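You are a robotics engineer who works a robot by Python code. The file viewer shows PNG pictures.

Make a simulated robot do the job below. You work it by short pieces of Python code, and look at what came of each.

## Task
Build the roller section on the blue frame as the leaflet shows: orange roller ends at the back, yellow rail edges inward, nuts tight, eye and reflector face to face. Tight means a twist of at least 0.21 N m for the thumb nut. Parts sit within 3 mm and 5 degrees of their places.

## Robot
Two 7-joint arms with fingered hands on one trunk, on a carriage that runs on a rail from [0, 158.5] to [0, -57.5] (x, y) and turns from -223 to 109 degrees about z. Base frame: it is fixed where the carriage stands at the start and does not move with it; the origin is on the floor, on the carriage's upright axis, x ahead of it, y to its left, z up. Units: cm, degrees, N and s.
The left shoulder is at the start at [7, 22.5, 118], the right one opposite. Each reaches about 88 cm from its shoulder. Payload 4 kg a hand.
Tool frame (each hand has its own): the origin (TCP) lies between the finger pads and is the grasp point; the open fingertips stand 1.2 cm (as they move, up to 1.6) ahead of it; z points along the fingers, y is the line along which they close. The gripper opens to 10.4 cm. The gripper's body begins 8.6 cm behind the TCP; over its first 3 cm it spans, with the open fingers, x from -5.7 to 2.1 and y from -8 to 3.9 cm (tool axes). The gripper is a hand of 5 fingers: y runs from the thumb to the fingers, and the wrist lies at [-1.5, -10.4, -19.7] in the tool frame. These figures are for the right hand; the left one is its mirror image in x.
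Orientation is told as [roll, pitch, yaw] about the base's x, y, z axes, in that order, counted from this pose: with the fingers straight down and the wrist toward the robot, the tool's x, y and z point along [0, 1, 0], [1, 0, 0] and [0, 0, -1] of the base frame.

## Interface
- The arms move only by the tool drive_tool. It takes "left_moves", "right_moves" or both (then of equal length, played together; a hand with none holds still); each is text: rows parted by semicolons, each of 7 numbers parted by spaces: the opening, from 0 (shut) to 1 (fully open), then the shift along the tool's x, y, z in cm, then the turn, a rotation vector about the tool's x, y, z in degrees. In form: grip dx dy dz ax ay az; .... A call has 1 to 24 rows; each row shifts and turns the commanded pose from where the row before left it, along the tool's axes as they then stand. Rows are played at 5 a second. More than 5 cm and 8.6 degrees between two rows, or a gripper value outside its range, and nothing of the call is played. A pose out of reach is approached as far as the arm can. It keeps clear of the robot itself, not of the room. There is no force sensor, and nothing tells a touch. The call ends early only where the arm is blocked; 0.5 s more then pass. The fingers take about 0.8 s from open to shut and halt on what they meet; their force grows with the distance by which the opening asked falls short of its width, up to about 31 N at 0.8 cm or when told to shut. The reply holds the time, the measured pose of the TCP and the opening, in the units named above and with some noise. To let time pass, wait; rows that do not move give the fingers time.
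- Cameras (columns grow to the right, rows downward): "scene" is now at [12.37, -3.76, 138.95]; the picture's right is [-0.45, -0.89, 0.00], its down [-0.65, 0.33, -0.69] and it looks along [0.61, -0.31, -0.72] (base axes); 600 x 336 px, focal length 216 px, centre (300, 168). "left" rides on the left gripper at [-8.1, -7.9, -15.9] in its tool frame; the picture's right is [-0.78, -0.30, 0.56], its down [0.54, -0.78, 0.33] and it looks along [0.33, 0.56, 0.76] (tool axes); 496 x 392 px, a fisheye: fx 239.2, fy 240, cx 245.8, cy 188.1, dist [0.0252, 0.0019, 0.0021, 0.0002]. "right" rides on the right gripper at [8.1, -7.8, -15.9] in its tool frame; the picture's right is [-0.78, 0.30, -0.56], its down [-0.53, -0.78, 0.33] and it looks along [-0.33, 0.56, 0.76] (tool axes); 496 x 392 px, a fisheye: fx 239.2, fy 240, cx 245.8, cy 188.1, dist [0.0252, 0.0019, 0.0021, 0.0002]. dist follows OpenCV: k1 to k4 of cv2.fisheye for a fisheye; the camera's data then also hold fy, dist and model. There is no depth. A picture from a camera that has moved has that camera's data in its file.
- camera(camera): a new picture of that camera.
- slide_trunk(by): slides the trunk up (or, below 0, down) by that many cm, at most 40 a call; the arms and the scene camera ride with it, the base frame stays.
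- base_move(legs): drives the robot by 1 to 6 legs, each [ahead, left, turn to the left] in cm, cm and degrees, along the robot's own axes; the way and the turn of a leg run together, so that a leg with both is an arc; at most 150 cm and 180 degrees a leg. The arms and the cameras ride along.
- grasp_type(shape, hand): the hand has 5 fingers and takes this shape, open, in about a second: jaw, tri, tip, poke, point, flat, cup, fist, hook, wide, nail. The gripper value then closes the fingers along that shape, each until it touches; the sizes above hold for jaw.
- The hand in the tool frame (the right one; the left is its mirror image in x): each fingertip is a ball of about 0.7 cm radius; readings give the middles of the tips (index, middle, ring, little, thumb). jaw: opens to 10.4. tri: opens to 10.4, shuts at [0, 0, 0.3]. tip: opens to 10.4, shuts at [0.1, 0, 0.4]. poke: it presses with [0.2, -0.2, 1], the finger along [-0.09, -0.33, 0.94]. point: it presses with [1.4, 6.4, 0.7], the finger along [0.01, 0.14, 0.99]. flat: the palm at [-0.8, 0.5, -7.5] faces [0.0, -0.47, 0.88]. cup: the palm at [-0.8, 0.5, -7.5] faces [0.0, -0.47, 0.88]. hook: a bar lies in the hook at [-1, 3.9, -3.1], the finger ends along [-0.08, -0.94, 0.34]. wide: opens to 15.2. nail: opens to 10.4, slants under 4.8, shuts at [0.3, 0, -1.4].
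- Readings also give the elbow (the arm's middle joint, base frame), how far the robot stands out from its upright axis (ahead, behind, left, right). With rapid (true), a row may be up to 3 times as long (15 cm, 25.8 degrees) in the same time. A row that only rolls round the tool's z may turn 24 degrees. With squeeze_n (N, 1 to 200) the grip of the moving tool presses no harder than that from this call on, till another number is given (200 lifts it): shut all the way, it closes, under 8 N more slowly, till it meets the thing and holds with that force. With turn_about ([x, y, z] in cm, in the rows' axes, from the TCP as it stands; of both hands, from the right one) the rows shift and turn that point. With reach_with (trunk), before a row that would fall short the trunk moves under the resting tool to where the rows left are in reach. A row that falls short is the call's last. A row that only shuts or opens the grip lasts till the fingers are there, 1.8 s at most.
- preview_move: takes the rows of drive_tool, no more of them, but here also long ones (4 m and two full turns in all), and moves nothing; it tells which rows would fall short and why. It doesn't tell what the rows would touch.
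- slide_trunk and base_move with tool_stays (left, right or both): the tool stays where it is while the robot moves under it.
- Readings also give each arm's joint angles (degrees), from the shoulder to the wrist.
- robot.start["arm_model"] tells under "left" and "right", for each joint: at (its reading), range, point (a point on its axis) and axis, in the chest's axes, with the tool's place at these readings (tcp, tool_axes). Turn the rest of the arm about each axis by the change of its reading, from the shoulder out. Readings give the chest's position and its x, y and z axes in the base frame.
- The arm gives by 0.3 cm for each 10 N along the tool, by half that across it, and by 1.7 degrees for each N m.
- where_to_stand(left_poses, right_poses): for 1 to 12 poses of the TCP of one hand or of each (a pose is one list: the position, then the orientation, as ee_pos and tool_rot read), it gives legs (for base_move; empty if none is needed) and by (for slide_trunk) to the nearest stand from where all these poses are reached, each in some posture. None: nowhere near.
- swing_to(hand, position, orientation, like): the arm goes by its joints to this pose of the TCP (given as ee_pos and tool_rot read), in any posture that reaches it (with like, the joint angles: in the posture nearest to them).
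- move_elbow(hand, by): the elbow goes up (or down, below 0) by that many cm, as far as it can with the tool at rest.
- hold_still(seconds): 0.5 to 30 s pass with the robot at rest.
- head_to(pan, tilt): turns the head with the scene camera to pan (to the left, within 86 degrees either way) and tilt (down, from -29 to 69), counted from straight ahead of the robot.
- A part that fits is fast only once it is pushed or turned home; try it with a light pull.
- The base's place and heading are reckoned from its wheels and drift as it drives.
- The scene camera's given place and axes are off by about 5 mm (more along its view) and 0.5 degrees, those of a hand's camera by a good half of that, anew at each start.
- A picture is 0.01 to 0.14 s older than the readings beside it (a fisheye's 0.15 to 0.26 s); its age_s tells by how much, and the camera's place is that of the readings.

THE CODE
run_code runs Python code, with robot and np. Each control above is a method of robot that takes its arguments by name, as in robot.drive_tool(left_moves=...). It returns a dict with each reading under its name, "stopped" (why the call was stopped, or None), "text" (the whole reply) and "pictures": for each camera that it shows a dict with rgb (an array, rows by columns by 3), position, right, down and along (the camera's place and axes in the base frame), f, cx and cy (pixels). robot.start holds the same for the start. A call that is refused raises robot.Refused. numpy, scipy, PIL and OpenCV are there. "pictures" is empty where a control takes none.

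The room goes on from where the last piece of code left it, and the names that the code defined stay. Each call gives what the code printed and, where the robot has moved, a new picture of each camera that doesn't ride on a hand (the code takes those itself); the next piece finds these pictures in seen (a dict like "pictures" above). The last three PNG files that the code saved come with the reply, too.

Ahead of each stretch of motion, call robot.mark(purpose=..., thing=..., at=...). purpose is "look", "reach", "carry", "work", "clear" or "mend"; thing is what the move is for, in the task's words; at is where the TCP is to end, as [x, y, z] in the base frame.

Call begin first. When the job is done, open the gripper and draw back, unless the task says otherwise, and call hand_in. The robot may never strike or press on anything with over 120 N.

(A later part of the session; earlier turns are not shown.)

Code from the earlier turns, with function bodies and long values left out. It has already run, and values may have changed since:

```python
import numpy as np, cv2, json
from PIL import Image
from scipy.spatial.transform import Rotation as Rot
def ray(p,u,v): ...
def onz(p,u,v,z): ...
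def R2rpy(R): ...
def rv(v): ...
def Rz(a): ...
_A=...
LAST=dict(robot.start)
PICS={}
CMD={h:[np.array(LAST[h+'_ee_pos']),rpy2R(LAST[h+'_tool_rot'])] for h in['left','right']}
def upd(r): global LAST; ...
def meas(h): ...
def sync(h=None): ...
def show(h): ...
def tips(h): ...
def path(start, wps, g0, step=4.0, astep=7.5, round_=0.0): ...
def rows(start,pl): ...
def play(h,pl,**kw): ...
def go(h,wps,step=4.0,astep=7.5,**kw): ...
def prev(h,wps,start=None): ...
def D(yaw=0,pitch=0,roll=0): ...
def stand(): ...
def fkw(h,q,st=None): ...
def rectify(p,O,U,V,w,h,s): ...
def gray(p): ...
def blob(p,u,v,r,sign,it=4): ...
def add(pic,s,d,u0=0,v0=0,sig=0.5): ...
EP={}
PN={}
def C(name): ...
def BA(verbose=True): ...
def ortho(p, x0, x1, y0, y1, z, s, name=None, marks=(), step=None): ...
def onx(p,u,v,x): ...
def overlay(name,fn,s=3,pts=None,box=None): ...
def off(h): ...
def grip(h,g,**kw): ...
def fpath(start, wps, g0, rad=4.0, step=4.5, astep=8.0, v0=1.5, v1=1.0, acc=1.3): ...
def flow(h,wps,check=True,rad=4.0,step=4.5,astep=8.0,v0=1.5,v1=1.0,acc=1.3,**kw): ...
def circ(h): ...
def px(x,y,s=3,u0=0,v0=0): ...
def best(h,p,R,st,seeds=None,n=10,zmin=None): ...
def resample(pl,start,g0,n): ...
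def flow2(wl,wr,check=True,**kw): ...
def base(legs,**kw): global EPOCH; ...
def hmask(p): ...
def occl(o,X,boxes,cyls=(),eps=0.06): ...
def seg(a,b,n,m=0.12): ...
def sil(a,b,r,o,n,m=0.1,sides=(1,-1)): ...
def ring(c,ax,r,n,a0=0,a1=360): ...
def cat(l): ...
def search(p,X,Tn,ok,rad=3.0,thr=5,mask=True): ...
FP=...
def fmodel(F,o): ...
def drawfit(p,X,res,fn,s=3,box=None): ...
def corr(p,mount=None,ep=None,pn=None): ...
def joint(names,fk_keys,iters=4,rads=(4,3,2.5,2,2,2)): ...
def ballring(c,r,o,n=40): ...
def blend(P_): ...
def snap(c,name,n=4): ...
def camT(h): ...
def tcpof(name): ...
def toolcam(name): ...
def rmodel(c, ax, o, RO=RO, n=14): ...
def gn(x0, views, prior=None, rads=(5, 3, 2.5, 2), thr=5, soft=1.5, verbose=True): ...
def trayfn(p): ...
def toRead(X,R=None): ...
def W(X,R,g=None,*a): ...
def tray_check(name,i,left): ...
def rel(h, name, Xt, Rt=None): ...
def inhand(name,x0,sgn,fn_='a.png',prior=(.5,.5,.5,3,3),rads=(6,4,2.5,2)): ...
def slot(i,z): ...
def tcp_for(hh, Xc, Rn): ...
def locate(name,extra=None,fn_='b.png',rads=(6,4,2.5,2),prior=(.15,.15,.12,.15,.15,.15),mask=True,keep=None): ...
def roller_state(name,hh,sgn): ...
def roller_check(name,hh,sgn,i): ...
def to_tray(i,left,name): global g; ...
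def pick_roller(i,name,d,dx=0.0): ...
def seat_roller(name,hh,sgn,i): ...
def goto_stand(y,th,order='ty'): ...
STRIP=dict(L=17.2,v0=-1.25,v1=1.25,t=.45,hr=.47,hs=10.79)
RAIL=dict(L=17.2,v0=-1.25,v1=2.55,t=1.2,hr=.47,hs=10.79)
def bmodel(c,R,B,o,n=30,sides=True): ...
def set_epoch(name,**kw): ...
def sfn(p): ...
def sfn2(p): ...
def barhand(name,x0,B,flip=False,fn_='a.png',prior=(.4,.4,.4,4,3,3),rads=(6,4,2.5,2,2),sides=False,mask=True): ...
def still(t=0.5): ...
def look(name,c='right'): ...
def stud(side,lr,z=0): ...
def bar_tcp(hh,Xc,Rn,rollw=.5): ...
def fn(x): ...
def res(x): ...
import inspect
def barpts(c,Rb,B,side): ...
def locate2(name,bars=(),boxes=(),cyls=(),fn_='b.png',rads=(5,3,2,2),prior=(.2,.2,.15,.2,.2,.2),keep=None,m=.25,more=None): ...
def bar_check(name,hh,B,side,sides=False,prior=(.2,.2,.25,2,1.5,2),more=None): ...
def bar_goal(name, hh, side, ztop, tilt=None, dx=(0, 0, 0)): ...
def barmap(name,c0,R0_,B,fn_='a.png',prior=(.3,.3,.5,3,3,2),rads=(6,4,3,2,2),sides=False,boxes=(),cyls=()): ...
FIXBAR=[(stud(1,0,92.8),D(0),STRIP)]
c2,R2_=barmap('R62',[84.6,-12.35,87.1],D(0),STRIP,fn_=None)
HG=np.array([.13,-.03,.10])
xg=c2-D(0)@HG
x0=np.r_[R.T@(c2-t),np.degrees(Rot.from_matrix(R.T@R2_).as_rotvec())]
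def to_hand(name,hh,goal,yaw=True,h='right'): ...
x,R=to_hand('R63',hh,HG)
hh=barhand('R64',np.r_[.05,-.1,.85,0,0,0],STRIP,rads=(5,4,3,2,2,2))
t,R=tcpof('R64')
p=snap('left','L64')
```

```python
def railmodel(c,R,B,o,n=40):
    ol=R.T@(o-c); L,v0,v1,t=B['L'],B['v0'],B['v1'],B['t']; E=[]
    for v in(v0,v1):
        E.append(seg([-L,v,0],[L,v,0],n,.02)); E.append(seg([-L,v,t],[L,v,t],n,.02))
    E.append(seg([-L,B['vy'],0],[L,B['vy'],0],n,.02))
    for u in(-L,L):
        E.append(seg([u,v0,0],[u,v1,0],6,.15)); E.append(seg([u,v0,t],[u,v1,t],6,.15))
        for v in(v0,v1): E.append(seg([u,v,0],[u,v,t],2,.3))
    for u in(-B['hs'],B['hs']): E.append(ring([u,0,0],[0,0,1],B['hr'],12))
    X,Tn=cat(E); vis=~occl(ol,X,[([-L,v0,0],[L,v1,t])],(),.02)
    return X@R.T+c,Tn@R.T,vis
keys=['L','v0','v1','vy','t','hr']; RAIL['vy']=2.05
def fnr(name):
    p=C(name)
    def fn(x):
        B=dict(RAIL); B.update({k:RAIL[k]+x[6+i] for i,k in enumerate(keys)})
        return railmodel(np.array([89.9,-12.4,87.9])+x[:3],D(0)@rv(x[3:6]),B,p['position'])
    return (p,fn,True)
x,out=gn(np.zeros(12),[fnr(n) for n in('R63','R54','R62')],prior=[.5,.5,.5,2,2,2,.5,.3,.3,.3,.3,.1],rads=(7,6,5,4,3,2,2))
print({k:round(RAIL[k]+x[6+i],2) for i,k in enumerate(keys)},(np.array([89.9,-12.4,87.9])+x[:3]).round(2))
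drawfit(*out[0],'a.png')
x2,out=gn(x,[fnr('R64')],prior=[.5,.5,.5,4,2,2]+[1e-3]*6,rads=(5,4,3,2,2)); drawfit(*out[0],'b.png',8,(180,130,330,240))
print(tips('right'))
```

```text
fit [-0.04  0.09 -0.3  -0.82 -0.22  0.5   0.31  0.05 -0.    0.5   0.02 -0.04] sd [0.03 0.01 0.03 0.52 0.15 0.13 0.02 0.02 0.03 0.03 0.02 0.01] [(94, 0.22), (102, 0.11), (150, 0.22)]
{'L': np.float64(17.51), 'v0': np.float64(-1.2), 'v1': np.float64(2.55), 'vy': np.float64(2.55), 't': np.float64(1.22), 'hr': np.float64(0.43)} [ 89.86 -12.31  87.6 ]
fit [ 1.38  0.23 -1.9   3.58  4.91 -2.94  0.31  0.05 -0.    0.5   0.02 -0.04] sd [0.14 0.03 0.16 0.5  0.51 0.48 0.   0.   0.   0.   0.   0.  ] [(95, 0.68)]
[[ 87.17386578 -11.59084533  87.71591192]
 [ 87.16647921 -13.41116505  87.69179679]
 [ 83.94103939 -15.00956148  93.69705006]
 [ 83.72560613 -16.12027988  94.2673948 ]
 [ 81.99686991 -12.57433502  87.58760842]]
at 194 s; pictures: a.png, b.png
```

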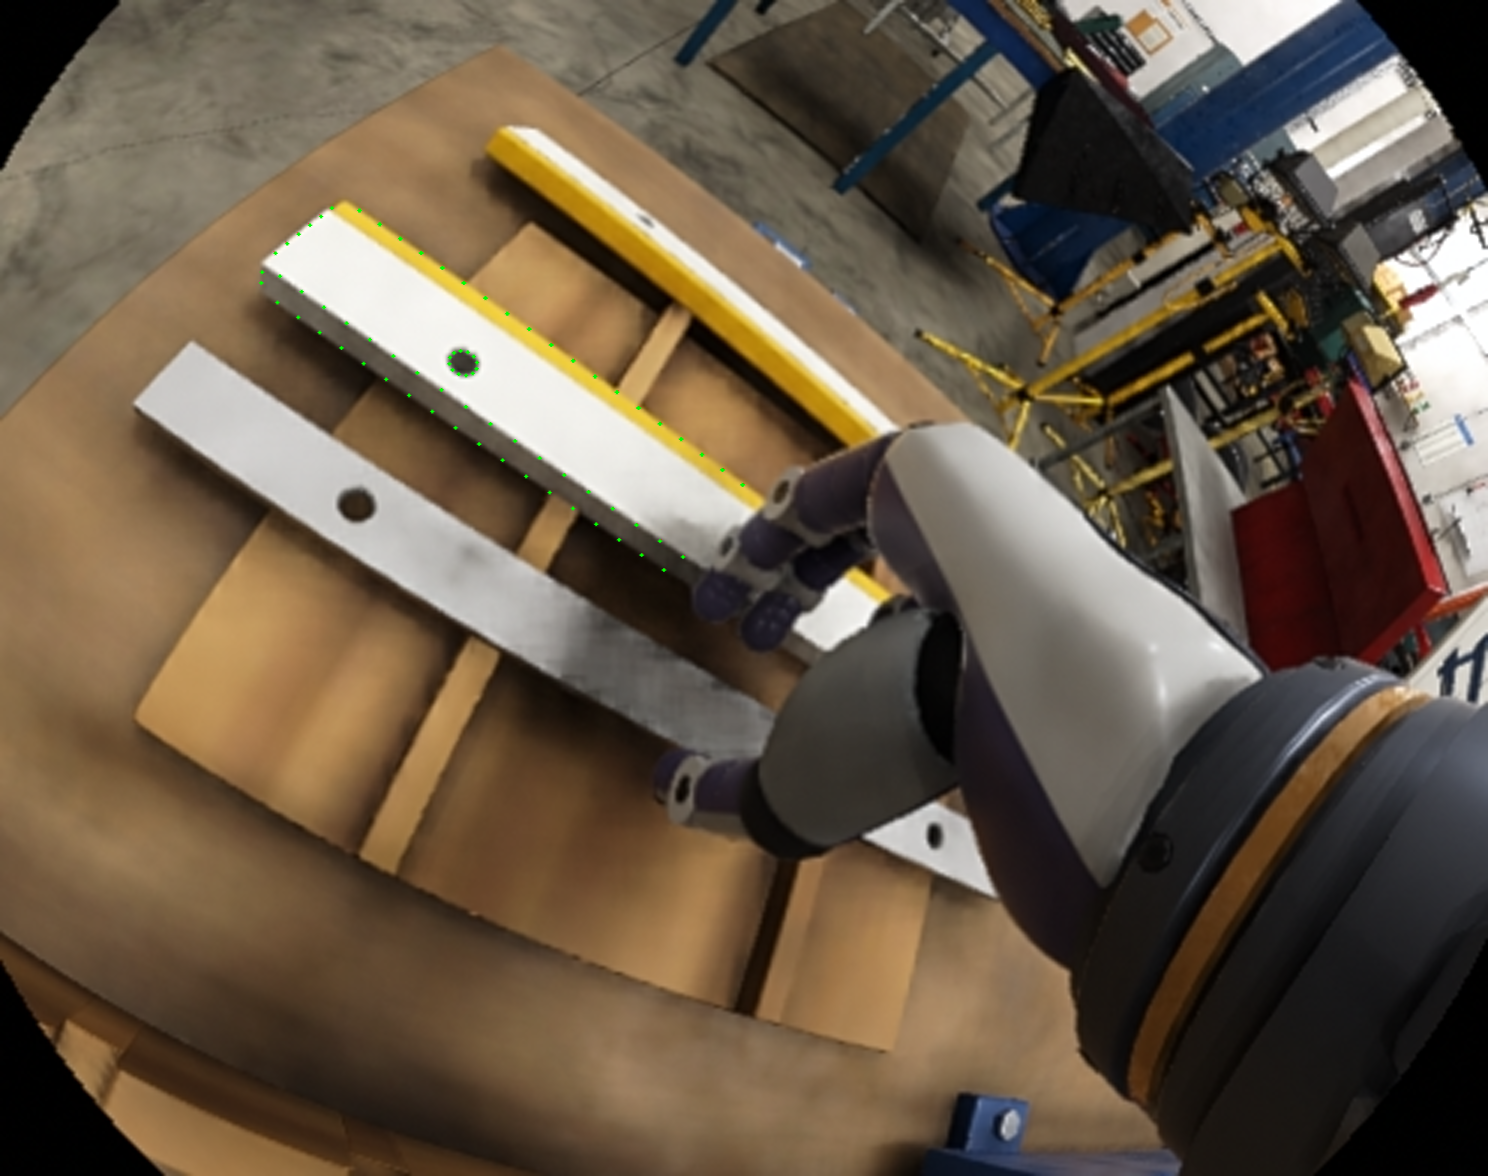

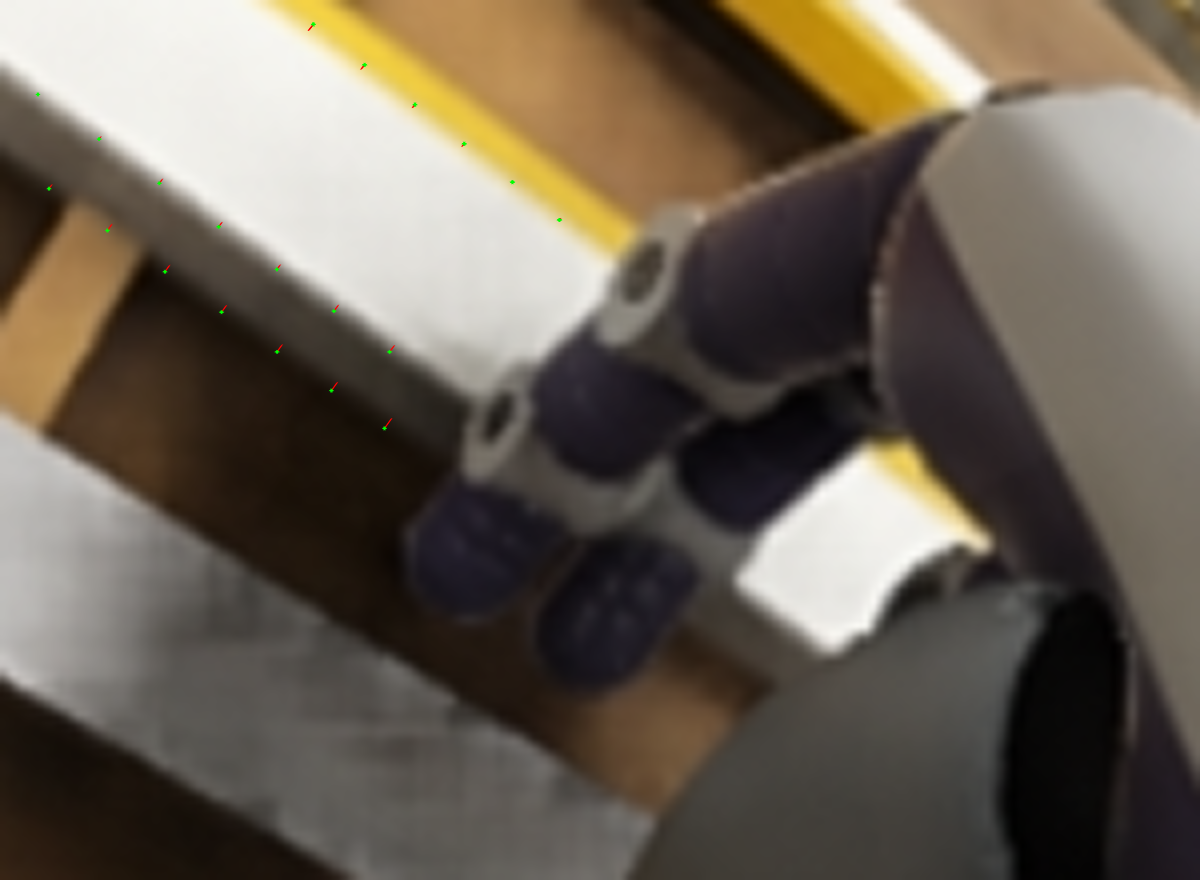

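```python
p=toolcam('R64')
def onx(p,uv,x):
    d=np.ravel(ray(p,*uv)) if len(inspect.signature(ray).parameters)>2 else np.ravel(ray(p,uv)); o=p['position']; return o+d*(x-o[0])/d[0]
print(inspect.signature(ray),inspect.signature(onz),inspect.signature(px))
print('DIP',onx(p,(241.4,182.0),1.65).round(2),'PIP',onx(p,(180+645/8-.5,130+270/8-.5),1.7).round(2))
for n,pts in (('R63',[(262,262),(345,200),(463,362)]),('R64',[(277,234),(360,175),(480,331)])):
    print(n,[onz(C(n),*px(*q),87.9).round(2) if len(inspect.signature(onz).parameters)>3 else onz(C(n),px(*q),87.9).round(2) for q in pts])
ortho(C('R63'),80,102,-22,8,87.9,40,'a.png'); ortho(C('R64'),80,102,-22,8,87.9,40,'b.png');
```

```text
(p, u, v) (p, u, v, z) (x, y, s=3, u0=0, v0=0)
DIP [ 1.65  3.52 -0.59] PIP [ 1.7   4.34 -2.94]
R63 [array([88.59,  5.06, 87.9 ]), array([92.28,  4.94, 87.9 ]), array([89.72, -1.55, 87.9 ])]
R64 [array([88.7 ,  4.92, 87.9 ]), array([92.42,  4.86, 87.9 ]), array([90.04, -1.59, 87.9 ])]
at 194 s; pictures: a.png, b.png
```

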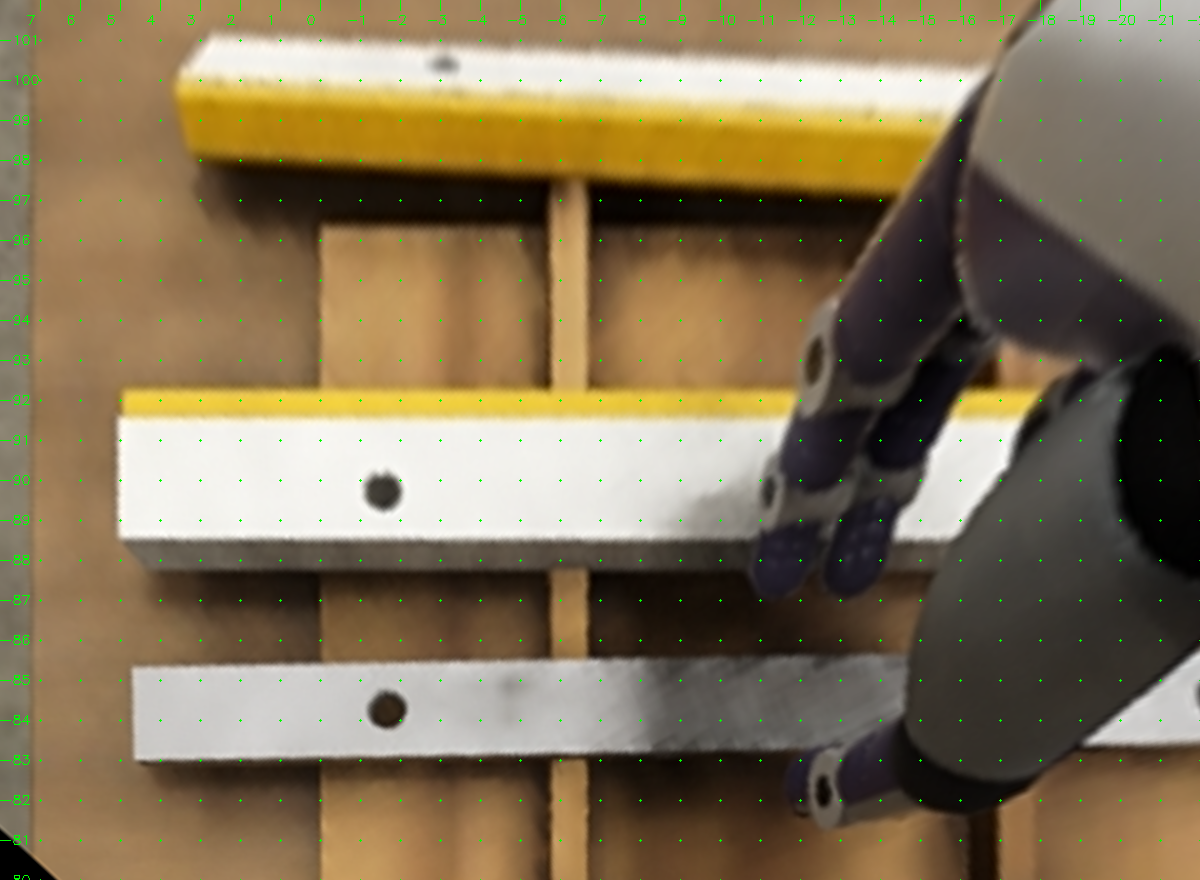

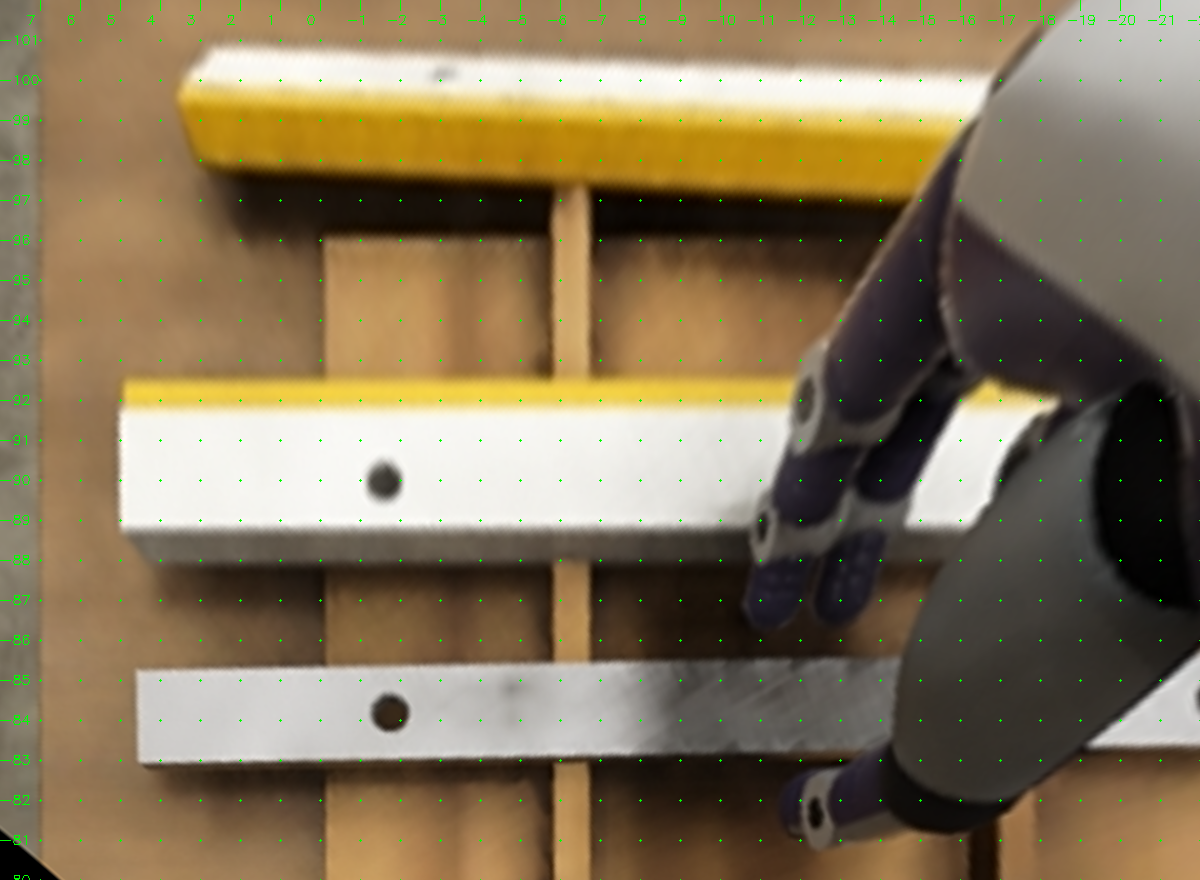

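```python
x,R=CMD['right']
flow('right',[(x+[-.08,0,.1],R,0.27)],step=.1,v0=.05,v1=.05,acc=.05,check=False)
look('R65'); show('right')
hh=barhand('R65',np.r_[.1,0,.25,0,0,0],STRIP,rads=(6,5,4,3,2,2,2)); print(LAST['right_fingertips'])
```

```text
right t 196.8 pos [ 84.65 -12.64  87.49] rot [-0.2, 0.0, 0.7] gap 2.75 | meas-cmd [0.13 0.11 0.2 ] [-0.2  -0.    0.06] 
   q [83.2, 23.4, -100.2, 38.7, 64.8, -53.1, 57.4] elbow [50.58, -34.66, 114.57] chest [0.06, -23.74, 118.34]
fit [ 0.17  0.31  0.31 -0.28  0.09 -0.11] sd [0.02 0.02 0.03 0.63 0.16 0.09] [(73, 0.08)]
[[0.9, 2.23, 0.35], [-0.92, 2.1, 0.44], [-2.47, -0.69, -5.66], [-3.58, -0.91, -6.23], [0.04, -2.1, 0.36]]
at 197 s; pictures: scene, a.png
```

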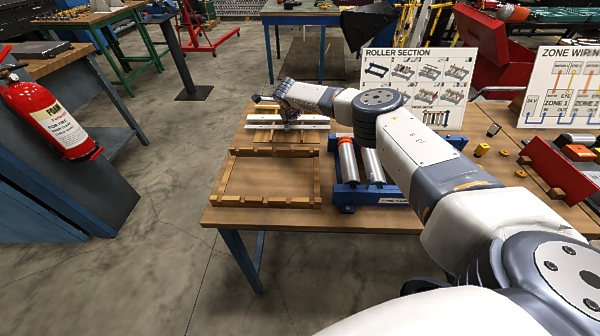

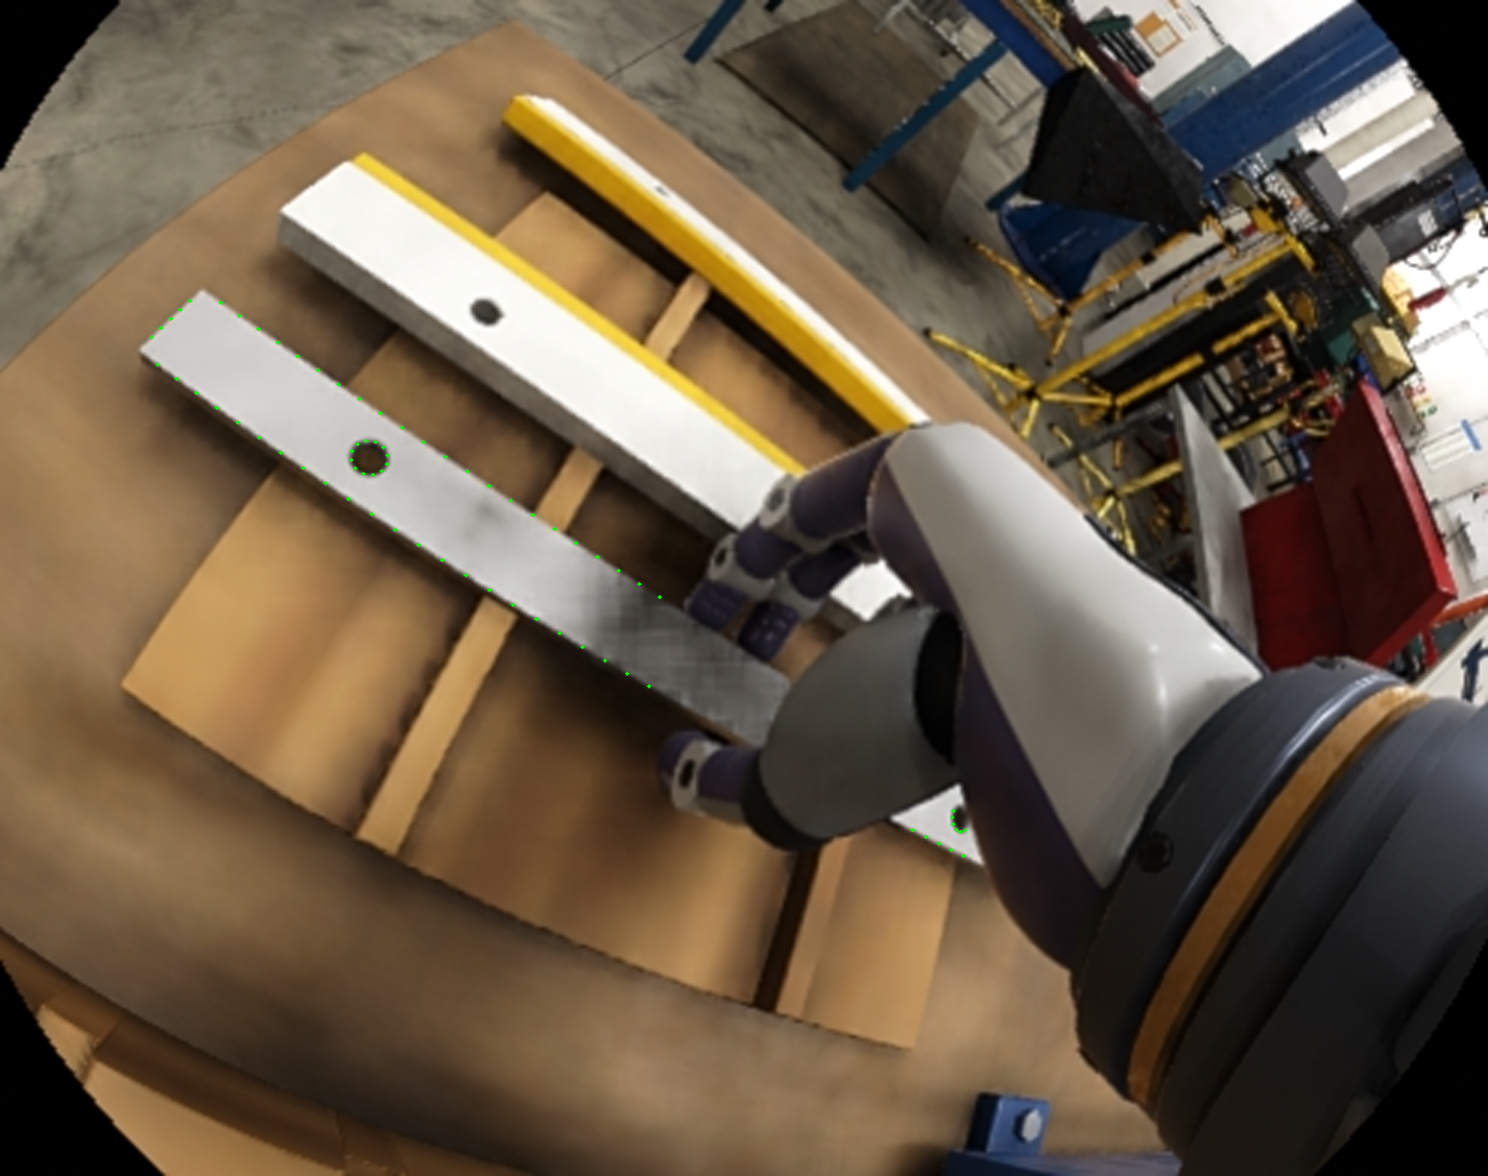

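```python
x,R=CMD['right']
flow('right',[(x+[.1,0,-.17],R,0.27)],step=.15,v0=.1,v1=.1,acc=.05,check=False)
look('R66'); show('right')
hh=barhand('R66',np.r_[.15,.15,.15,0,0,0],STRIP,rads=(5,4,3,2,2,2))
if 0.03<hh[2]<0.23:
    grip('right',0.165,squeeze_n=7); show('right'); print(LAST['right_fingertips'])
    robot.mark(purpose='carry',thing='keeper strip',at=[49.6,-48.0,95.2])
    x,R=CMD['right']
    flow('right',[(x+[-.2,0,1.3],R,0.165)],step=.6,v0=.25,v1=.25,acc=.2)
    look('R67'); show('right')
    hh=barhand('R67',np.r_[.15,0,.15,0,0,0],STRIP,rads=(6,5,4,3,2,2,2),prior=(.4,.4,.4,6,3,3))
```

```text
right t 198.1 pos [ 84.78 -12.75  87.24] rot [-0.2, -0.1, 0.7] gap 2.67 | meas-cmd [ 0.16 -0.    0.12] [-0.2  -0.1   0.06] 
   q [82.9, 23.3, -100.1, 38.1, 64.8, -52.8, 57.1] elbow [50.43, -34.72, 113.91] chest [0.05, -23.74, 118.34]
fit [ 0.28  0.2   0.09 -0.19  0.03 -0.08] sd [0.02 0.01 0.02 0.63 0.16 0.09] [(73, 0.06)]
right t 199.0 pos [ 84.78 -12.74  87.21] rot [-0.2, 0.0, 0.7] gap 2.05 | meas-cmd [0.16 0.01 0.09] [-0.2  -0.    0.06] 
   q [82.9, 23.2, -100.1, 38.1, 64.9, -52.7, 57.0] elbow [50.43, -34.72, 113.91] chest [0.06, -23.74, 118.34]
[[0.8, 1.82, 0.4], [-0.8, 1.67, 0.41], [-2.52, -0.7, -6.06], [-3.58, -0.78, -6.64], [-0.05, -1.75, 0.36]]
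right t 200.7 pos [ 84.5  -12.72  88.51] rot [-0.2, 0.0, 0.7] gap 1.91 | meas-cmd [0.08 0.03 0.09] [-0.2  -0.    0.06] 
   q [84.2, 24.7, -100.0, 41.3, 64.2, -54.5, 58.2] elbow [50.7, -35.26, 114.81] chest [0.07, -23.74, 118.34]
fit [ 0.27  0.06  0.09 -0.44 -1.96  1.59] sd [0.02 0.02 0.03 0.64 0.17 0.09] [(72, 0.06)]
at 201 s; pictures: scene, a.png
```

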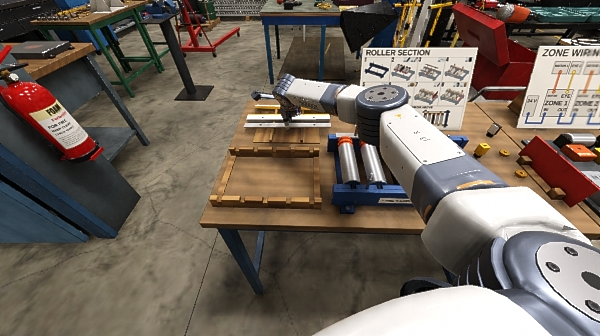

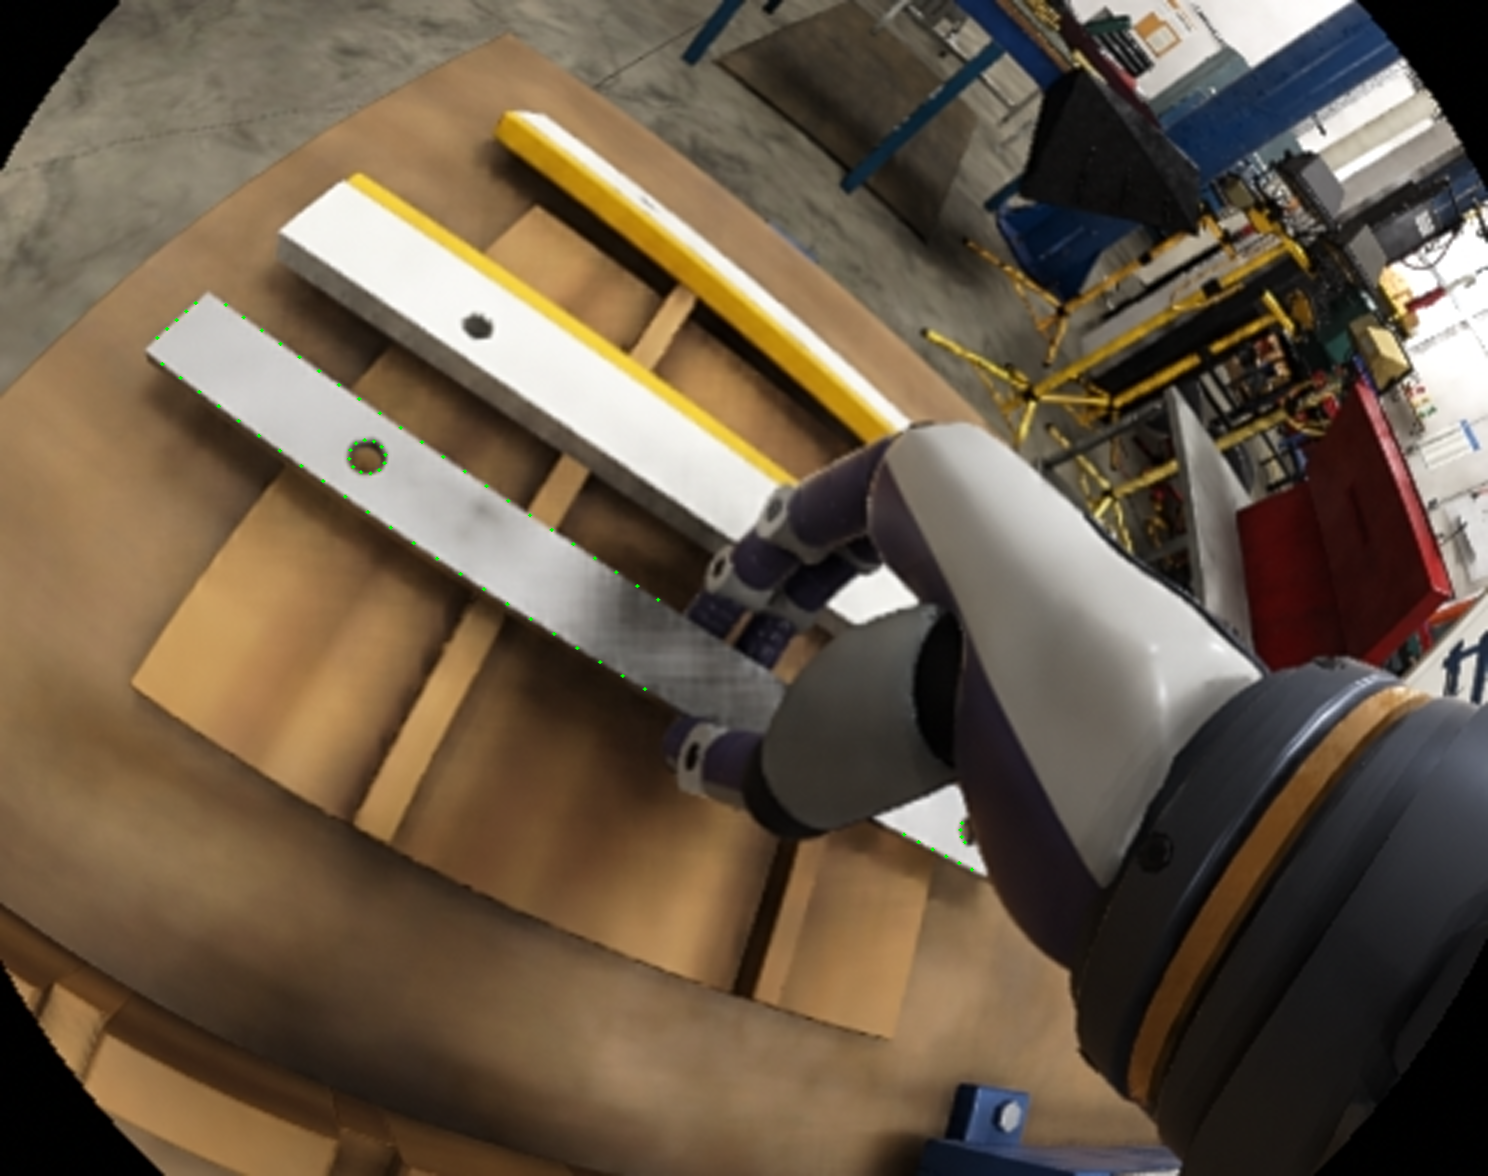

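```python
h2s=hh.copy()
T={'Fstrip':([49.65,-47.85,99],[0]),'Fstrip low':([49.65,-47.85,95],[0]),
'sp1':([52.1,-79.1,87.1],[-40,-20,0,20]),'sp3':([52,-86.5,87.1],[-40,-20,0,20]),'sp4':([81.4,-69.5,87.1],[-40,-20,0,20]),
'FL':([49.65,-37.06,96],[-20,0,20,40]),'FR':([49.65,-58.64,96],[-40,-20,0,20]),'BL':([72.4,-37.06,96],[-20,0,20,40]),'BR':([72.4,-58.64,96],[-20,0,20])}
for st in[(-42,0,118.2),(-45,0,118.2),(-48,0,118.2),(-48,5,118.2)]:
    print(st)
    for k,(p,ys) in T.items():
        o=[]
        for y in ys:
            b=best('right',np.array(p),D(y),st); o.append('%d:%s'%(y,'--' if b is None else '%d(q2 %d,q4 %d)'%(b[0],b[1][1],b[1][3])))
        print('  ',k,o)
print(_A['right']['rng'])
```

```text
(-42, 0, 118.2)
   Fstrip ['0:12(q2 31,q4 121)']
   Fstrip low ['0:12(q2 32,q4 121)']
   sp1 ['-40:19(q2 67,q4 114)', '-20:18(q2 73,q4 115)', '0:21(q2 77,q4 112)', '20:26(q2 78,q4 107)']
   sp3 ['-40:24(q2 75,q4 109)', '-20:24(q2 80,q4 109)', '0:28(q2 83,q4 105)', '20:35(q2 82,q4 98)']
   sp4 ['-40:--', '-20:14(q2 15,q4 26)', '0:13(q2 17,q4 25)', '20:--']
   FL ['-20:27(q2 4,q4 103)', '0:24(q2 13,q4 109)', '20:22(q2 19,q4 111)', '40:22(q2 23,q4 111)']
   FR ['-40:12(q2 38,q4 121)', '-20:7(q2 45,q4 126)', '0:6(q2 52,q4 127)', '20:7(q2 57,q4 126)']
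   BL ['-20:16(q2 -6,q4 44)', '0:23(q2 0,q4 53)', '20:27(q2 4,q4 54)', '40:28(q2 5,q4 49)']
   BR ['-20:45(q2 25,q4 72)', '0:52(q2 31,q4 73)', '20:56(q2 33,q4 70)']
(-45, 0, 118.2)
   Fstrip ['0:14(q2 26,q4 119)']
   Fstrip low ['0:15(q2 26,q4 118)']
   sp1 ['-40:17(q2 64,q4 116)', '-20:16(q2 70,q4 117)', '0:18(q2 74,q4 115)', '20:23(q2 76,q4 110)']
   sp3 ['-40:21(q2 73,q4 112)', '-20:21(q2 78,q4 112)', '0:25(q2 81,q4 108)', '20:31(q2 81,q4 102)']
   sp4 ['-40:--', '-20:15(q2 12,q4 27)', '0:15(q2 16,q4 27)', '20:--']
   FL ['-20:23(q2 0,q4 98)', '0:28(q2 7,q4 105)', '20:25(q2 14,q4 108)', '40:26(q2 18,q4 107)']
   FR ['-40:14(q2 31,q4 119)', '-20:9(q2 39,q4 124)', '0:7(q2 46,q4 126)', '20:8(q2 52,q4 125)']
   BL ['-20:9(q2 -13,q4 35)', '0:17(q2 -5,q4 46)', '20:22(q2 0,q4 49)', '40:23(q2 0,q4 44)']
   BR ['-20:45(q2 22,q4 70)', '0:50(q2 27,q4 72)', '20:52(q2 29,q4 70)']
(-48, 0, 118.2)
   Fstrip ['0:18(q2 21,q4 115)']
   Fstrip low ['0:18(q2 21,q4 115)']
   sp1 ['-40:17(q2 59,q4 116)', '-20:15(q2 66,q4 118)', '0:16(q2 71,q4 117)', '20:21(q2 73,q4 112)']
   sp3 ['-40:19(q2 69,q4 114)', '-20:19(q2 75,q4 114)', '0:22(q2 78,q4 111)', '20:28(q2 79,q4 105)']
   sp4 ['-40:--', '-20:14(q2 9,q4 26)', '0:16(q2 13,q4 28)', '20:--']
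   FL ['-20:19(q2 -3,q4 93)', '0:25(q2 2,q4 100)', '20:30(q2 9,q4 103)', '40:30(q2 13,q4 103)']
   FR ['-40:17(q2 25,q4 116)', '-20:11(q2 34,q4 122)', '0:8(q2 41,q4 125)', '20:9(q2 46,q4 124)']
   BL ['-20:--', '0:11(q2 -11,q4 38)', '20:16(q2 -6,q4 42)', '40:17(q2 -5,q4 37)']
   BR ['-20:41(q2 18,q4 68)', '0:46(q2 23,q4 71)', '20:49(q2 26,q4 69)']
(-48, 5, 118.2)
   Fstrip ['0:14(q2 27,q4 119)']
   Fstrip low ['0:14(q2 27,q4 119)']
   sp1 ['-40:13(q2 67,q4 120)', '-20:11(q2 74,q4 122)', '0:13(q2 79,q4 120)', '20:18(q2 81,q4 115)']
   sp3 ['-40:16(q2 77,q4 117)', '-20:16(q2 83,q4 117)', '0:19(q2 87,q4 114)', '20:25(q2 88,q4 108)']
   sp4 ['-40:18(q2 14,q4 30)', '-20:29(q2 22,q4 41)', '0:29(q2 25,q4 41)', '20:21(q2 24,q4 33)']
   FL ['-20:23(q2 0,q4 97)', '0:29(q2 7,q4 104)', '20:25(q2 14,q4 108)', '40:25(q2 19,q4 108)']
   FR ['-40:12(q2 32,q4 121)', '-20:7(q2 41,q4 126)', '0:4(q2 47,q4 129)', '20:5(q2 54,q4 128)']
   BL ['-20:13(q2 -9,q4 38)', '0:21(q2 -1,q4 49)', '20:26(q2 3,q4 52)', '40:27(q2 4,q4 49)']
   BR ['-20:42(q2 26,q4 74)', '0:51(q2 32,q4 77)', '20:58(q2 35,q4 75)']
[[ -66.  170.]
 [ -23.  147.]
 [-147.  147.]
 [   2.  144.]
 [-164.  164.]
 [-115.  115.]
 [-172.  172.]]
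at 201 s; pictures: none, as the robot has not moved
```

```python
y0,t0,_=stand()
pr=np.array([49.65,-47.95+43,0]); xw=Rz(t0)@pr+[0,y0,103]
print(xw)
flow('right',[([83.8,-12.5,97],D(1),0.165,6),(xw,D(t0),0.165)],step=3.5,astep=3,v0=.8,v1=.6,acc=.6)
show('right')
goto_stand(-43,0,'yt')
look('R68'); show('right')
hh=barhand('R68',h2s,STRIP,rads=(6,5,4,3,2,2,2),prior=(.4,.4,.4,6,3,3))
t,R=tcpof('R68'); x=locate2('R68',[(t+R@hh[:3],R@rv(hh[3:]),STRIP)]+FIXBAR,rads=(10,8,6,4,3,2,2),prior=(.4,.6,.15,.15,.15,.5))
```

```text
[ 45.75901596  -3.84684895 103.        ]
right t 204.9 pos [ 45.85  -4.03 102.93] rot [-0.1, 0.0, 29.3] gap 2.0 | meas-cmd [ 0.09 -0.18 -0.07] [-0.09 -0.05  0.11] 
   q [102.8, 31.5, -94.9, 120.8, 63.2, -86.0, 91.0] elbow [50.43, -39.65, 124.78] chest [-0.16, -23.63, 118.15]
base [-0.12, -42.76, 0.0] [0.01, -42.59, 118.12] 0.22
right t 208.3 pos [ 49.6  -47.47 102.86] rot [-0.1, -0.1, 0.5] gap 2.07 | meas-cmd [0.   0.05 0.01] [-0.1 -0.1  0.3] 
   q [102.8, 31.5, -94.9, 120.9, 63.2, -86.0, 91.1] elbow [36.8, -80.63, 124.57] chest [-0.01, -42.57, 118.12]
fit [ 0.23  0.05  0.07  0.43  0.7  -1.09] sd [0.02 0.01 0.02 0.63 0.16 0.09] [(73, 0.07)]
fit [-0.07 -0.02  0.04 -0.07  0.03 -0.06] sd [0.02 0.02 0.02 0.06 0.08 0.03] [(123, 0.11)]
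at 208 s; pictures: scene, a.png, b.png
```

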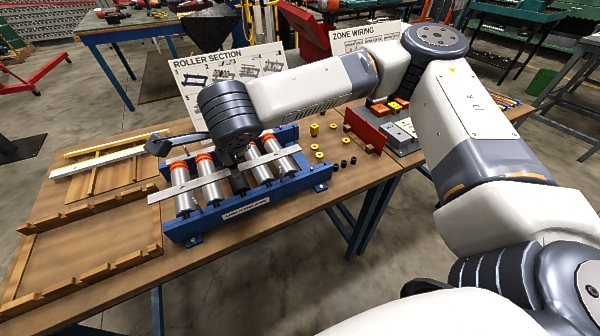

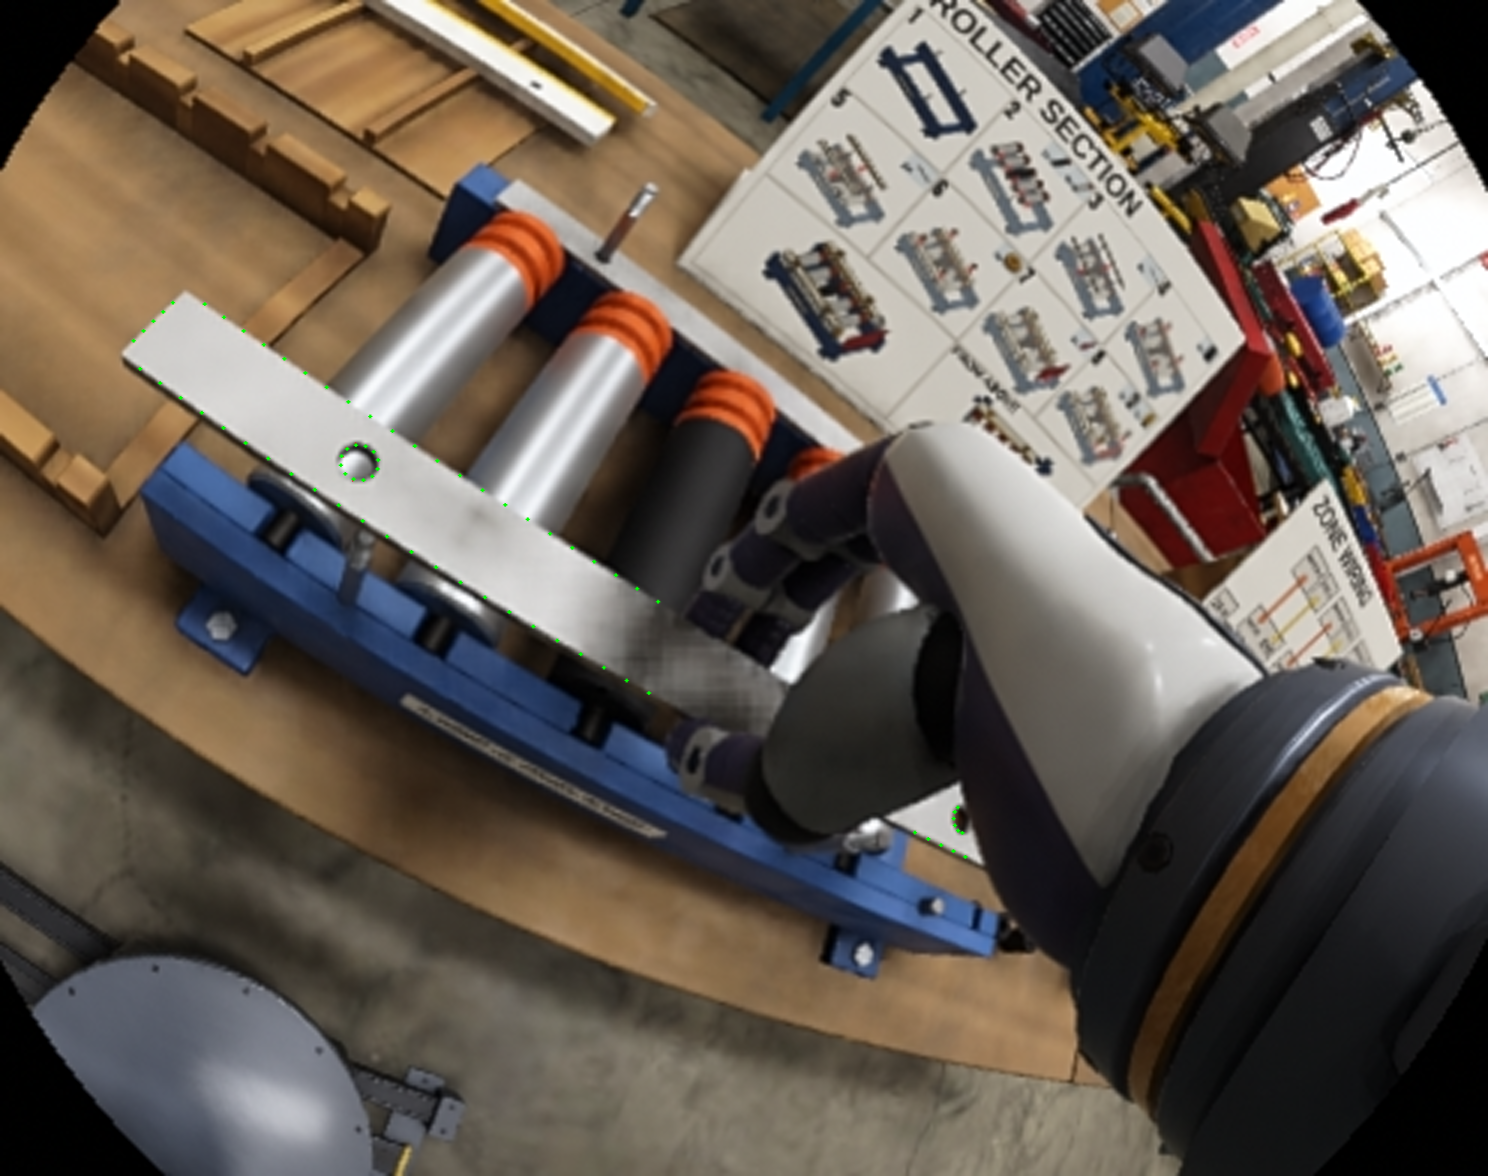

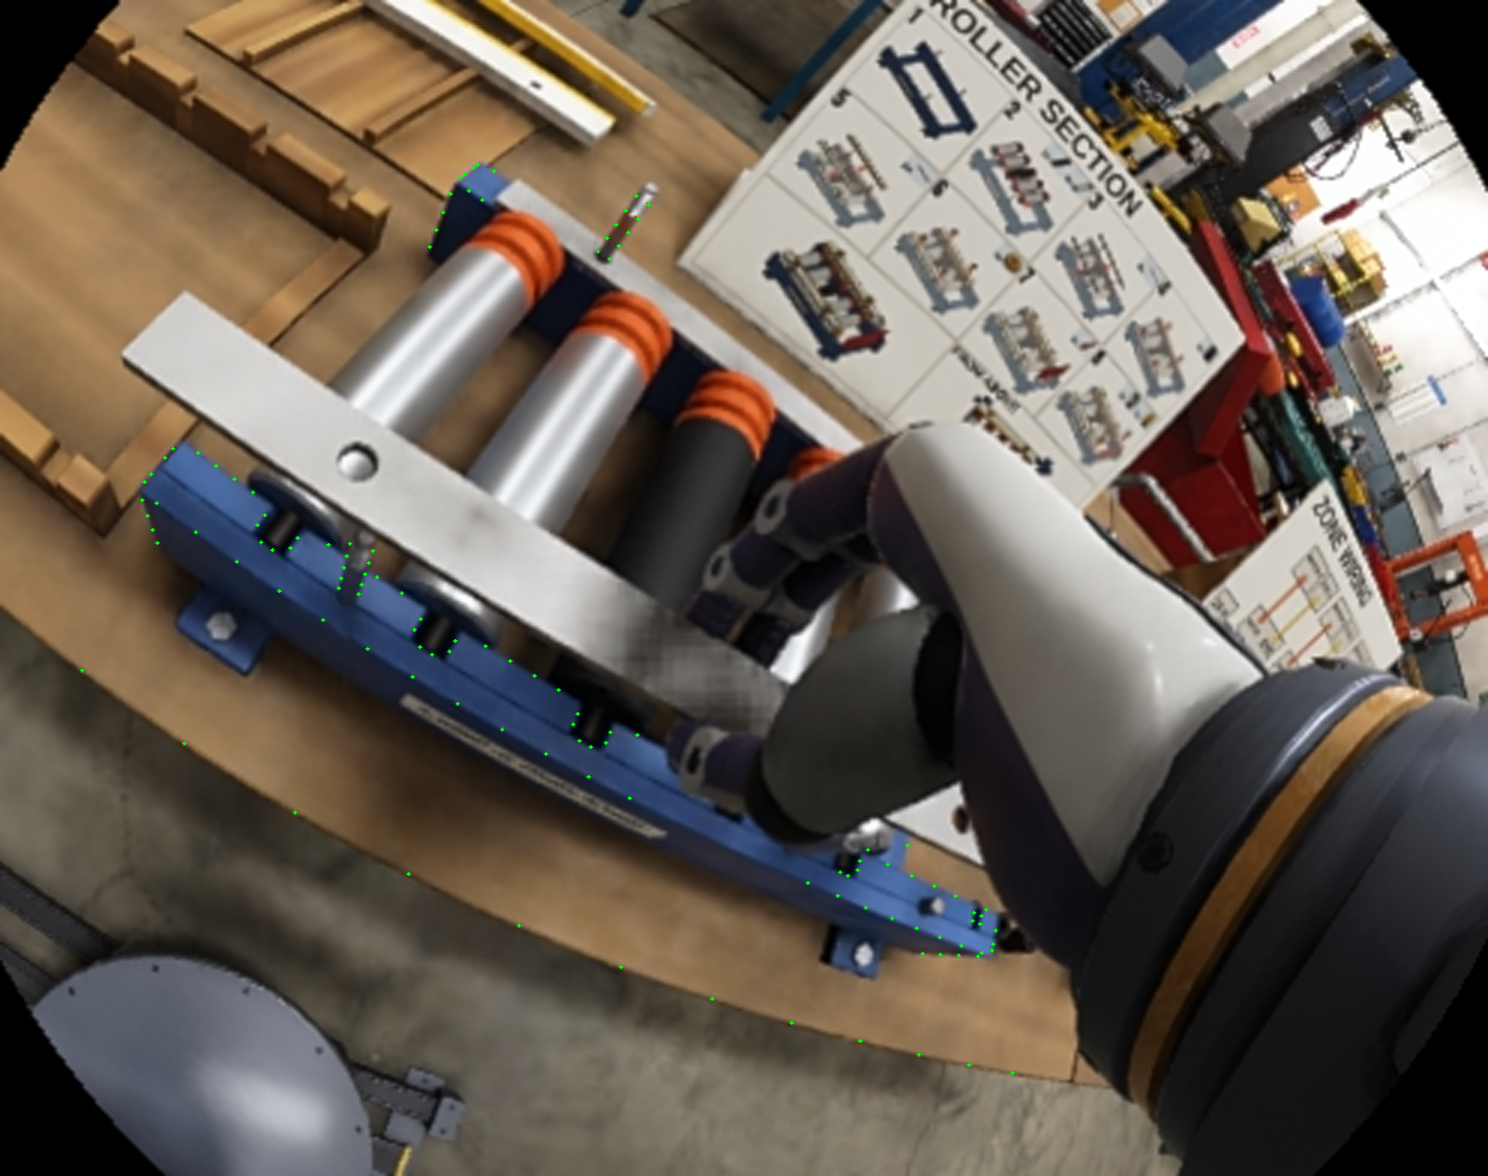

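```python
e=PICS['R68']['epoch']; x=PN['R68']; EP[e]=EP[e]+[x[0],x[1],0]; PN['R68']=x-[x[0],x[1],0,0,0,0]
FP['sz']=98.35
hm=hh.copy(); hm[5]=0.0; hm[4]=0
x,R=bar_goal('R68',hm,-1,99.25,tilt=0); print(x-CMD['right'][0],np.degrees(Rot.from_matrix(R@CMD['right'][1].T).as_rotvec()))
flow('right',[(x+[0,0,1.2],R,0.165,1),(x,R,0.165)],step=1,astep=1,v0=.3,v1=.15,acc=.2)
look('R69'); show('right')
hh,e,c,Rb=bar_check('R69',hm,STRIP,-1,prior=(.2,.2,.4,4,3,3)); print(hh.round(2),PN['R69'].round(2))
overlay('R69','c.png',10,barpts(c,Rb,STRIP,-1),(85,125,155,195))
```

```text
[ 0.08249671 -0.59717526 -3.6487842 ] [ 0.17038648  0.00059476 -0.42708166]
right t 210.7 pos [ 49.52 -48.28  99.38] rot [0.3, -0.2, -0.2] gap 2.07 | meas-cmd [-0.16 -0.16  0.18] [ 0.13 -0.2   0.03] 
   q [98.7, 32.6, -97.5, 122.1, 57.4, -84.3, 93.3] elbow [36.69, -81.85, 122.27] chest [-0.03, -42.55, 118.12]
fit [ 0.31  0.06  0.08 -0.14  0.34  0.54] sd [0.02 0.01 0.02 0.62 0.16 0.08] [(76, 0.08)]
fit [ 0.13  0.04 -0.04 -0.08  0.    0.03] sd [0.02 0.02 0.02 0.08 0.08 0.03] [(98, 0.12)]
left hole-stud [ 0.18 -0.02  0.61] right hole-stud [-0.07 -0.02  0.38]
[ 0.31  0.06  0.08 -0.14  0.34  0.54] [ 0.13  0.04 -0.04 -0.08  0.    0.03]
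at 211 s; pictures: scene, a.png, b.png, c.png
```

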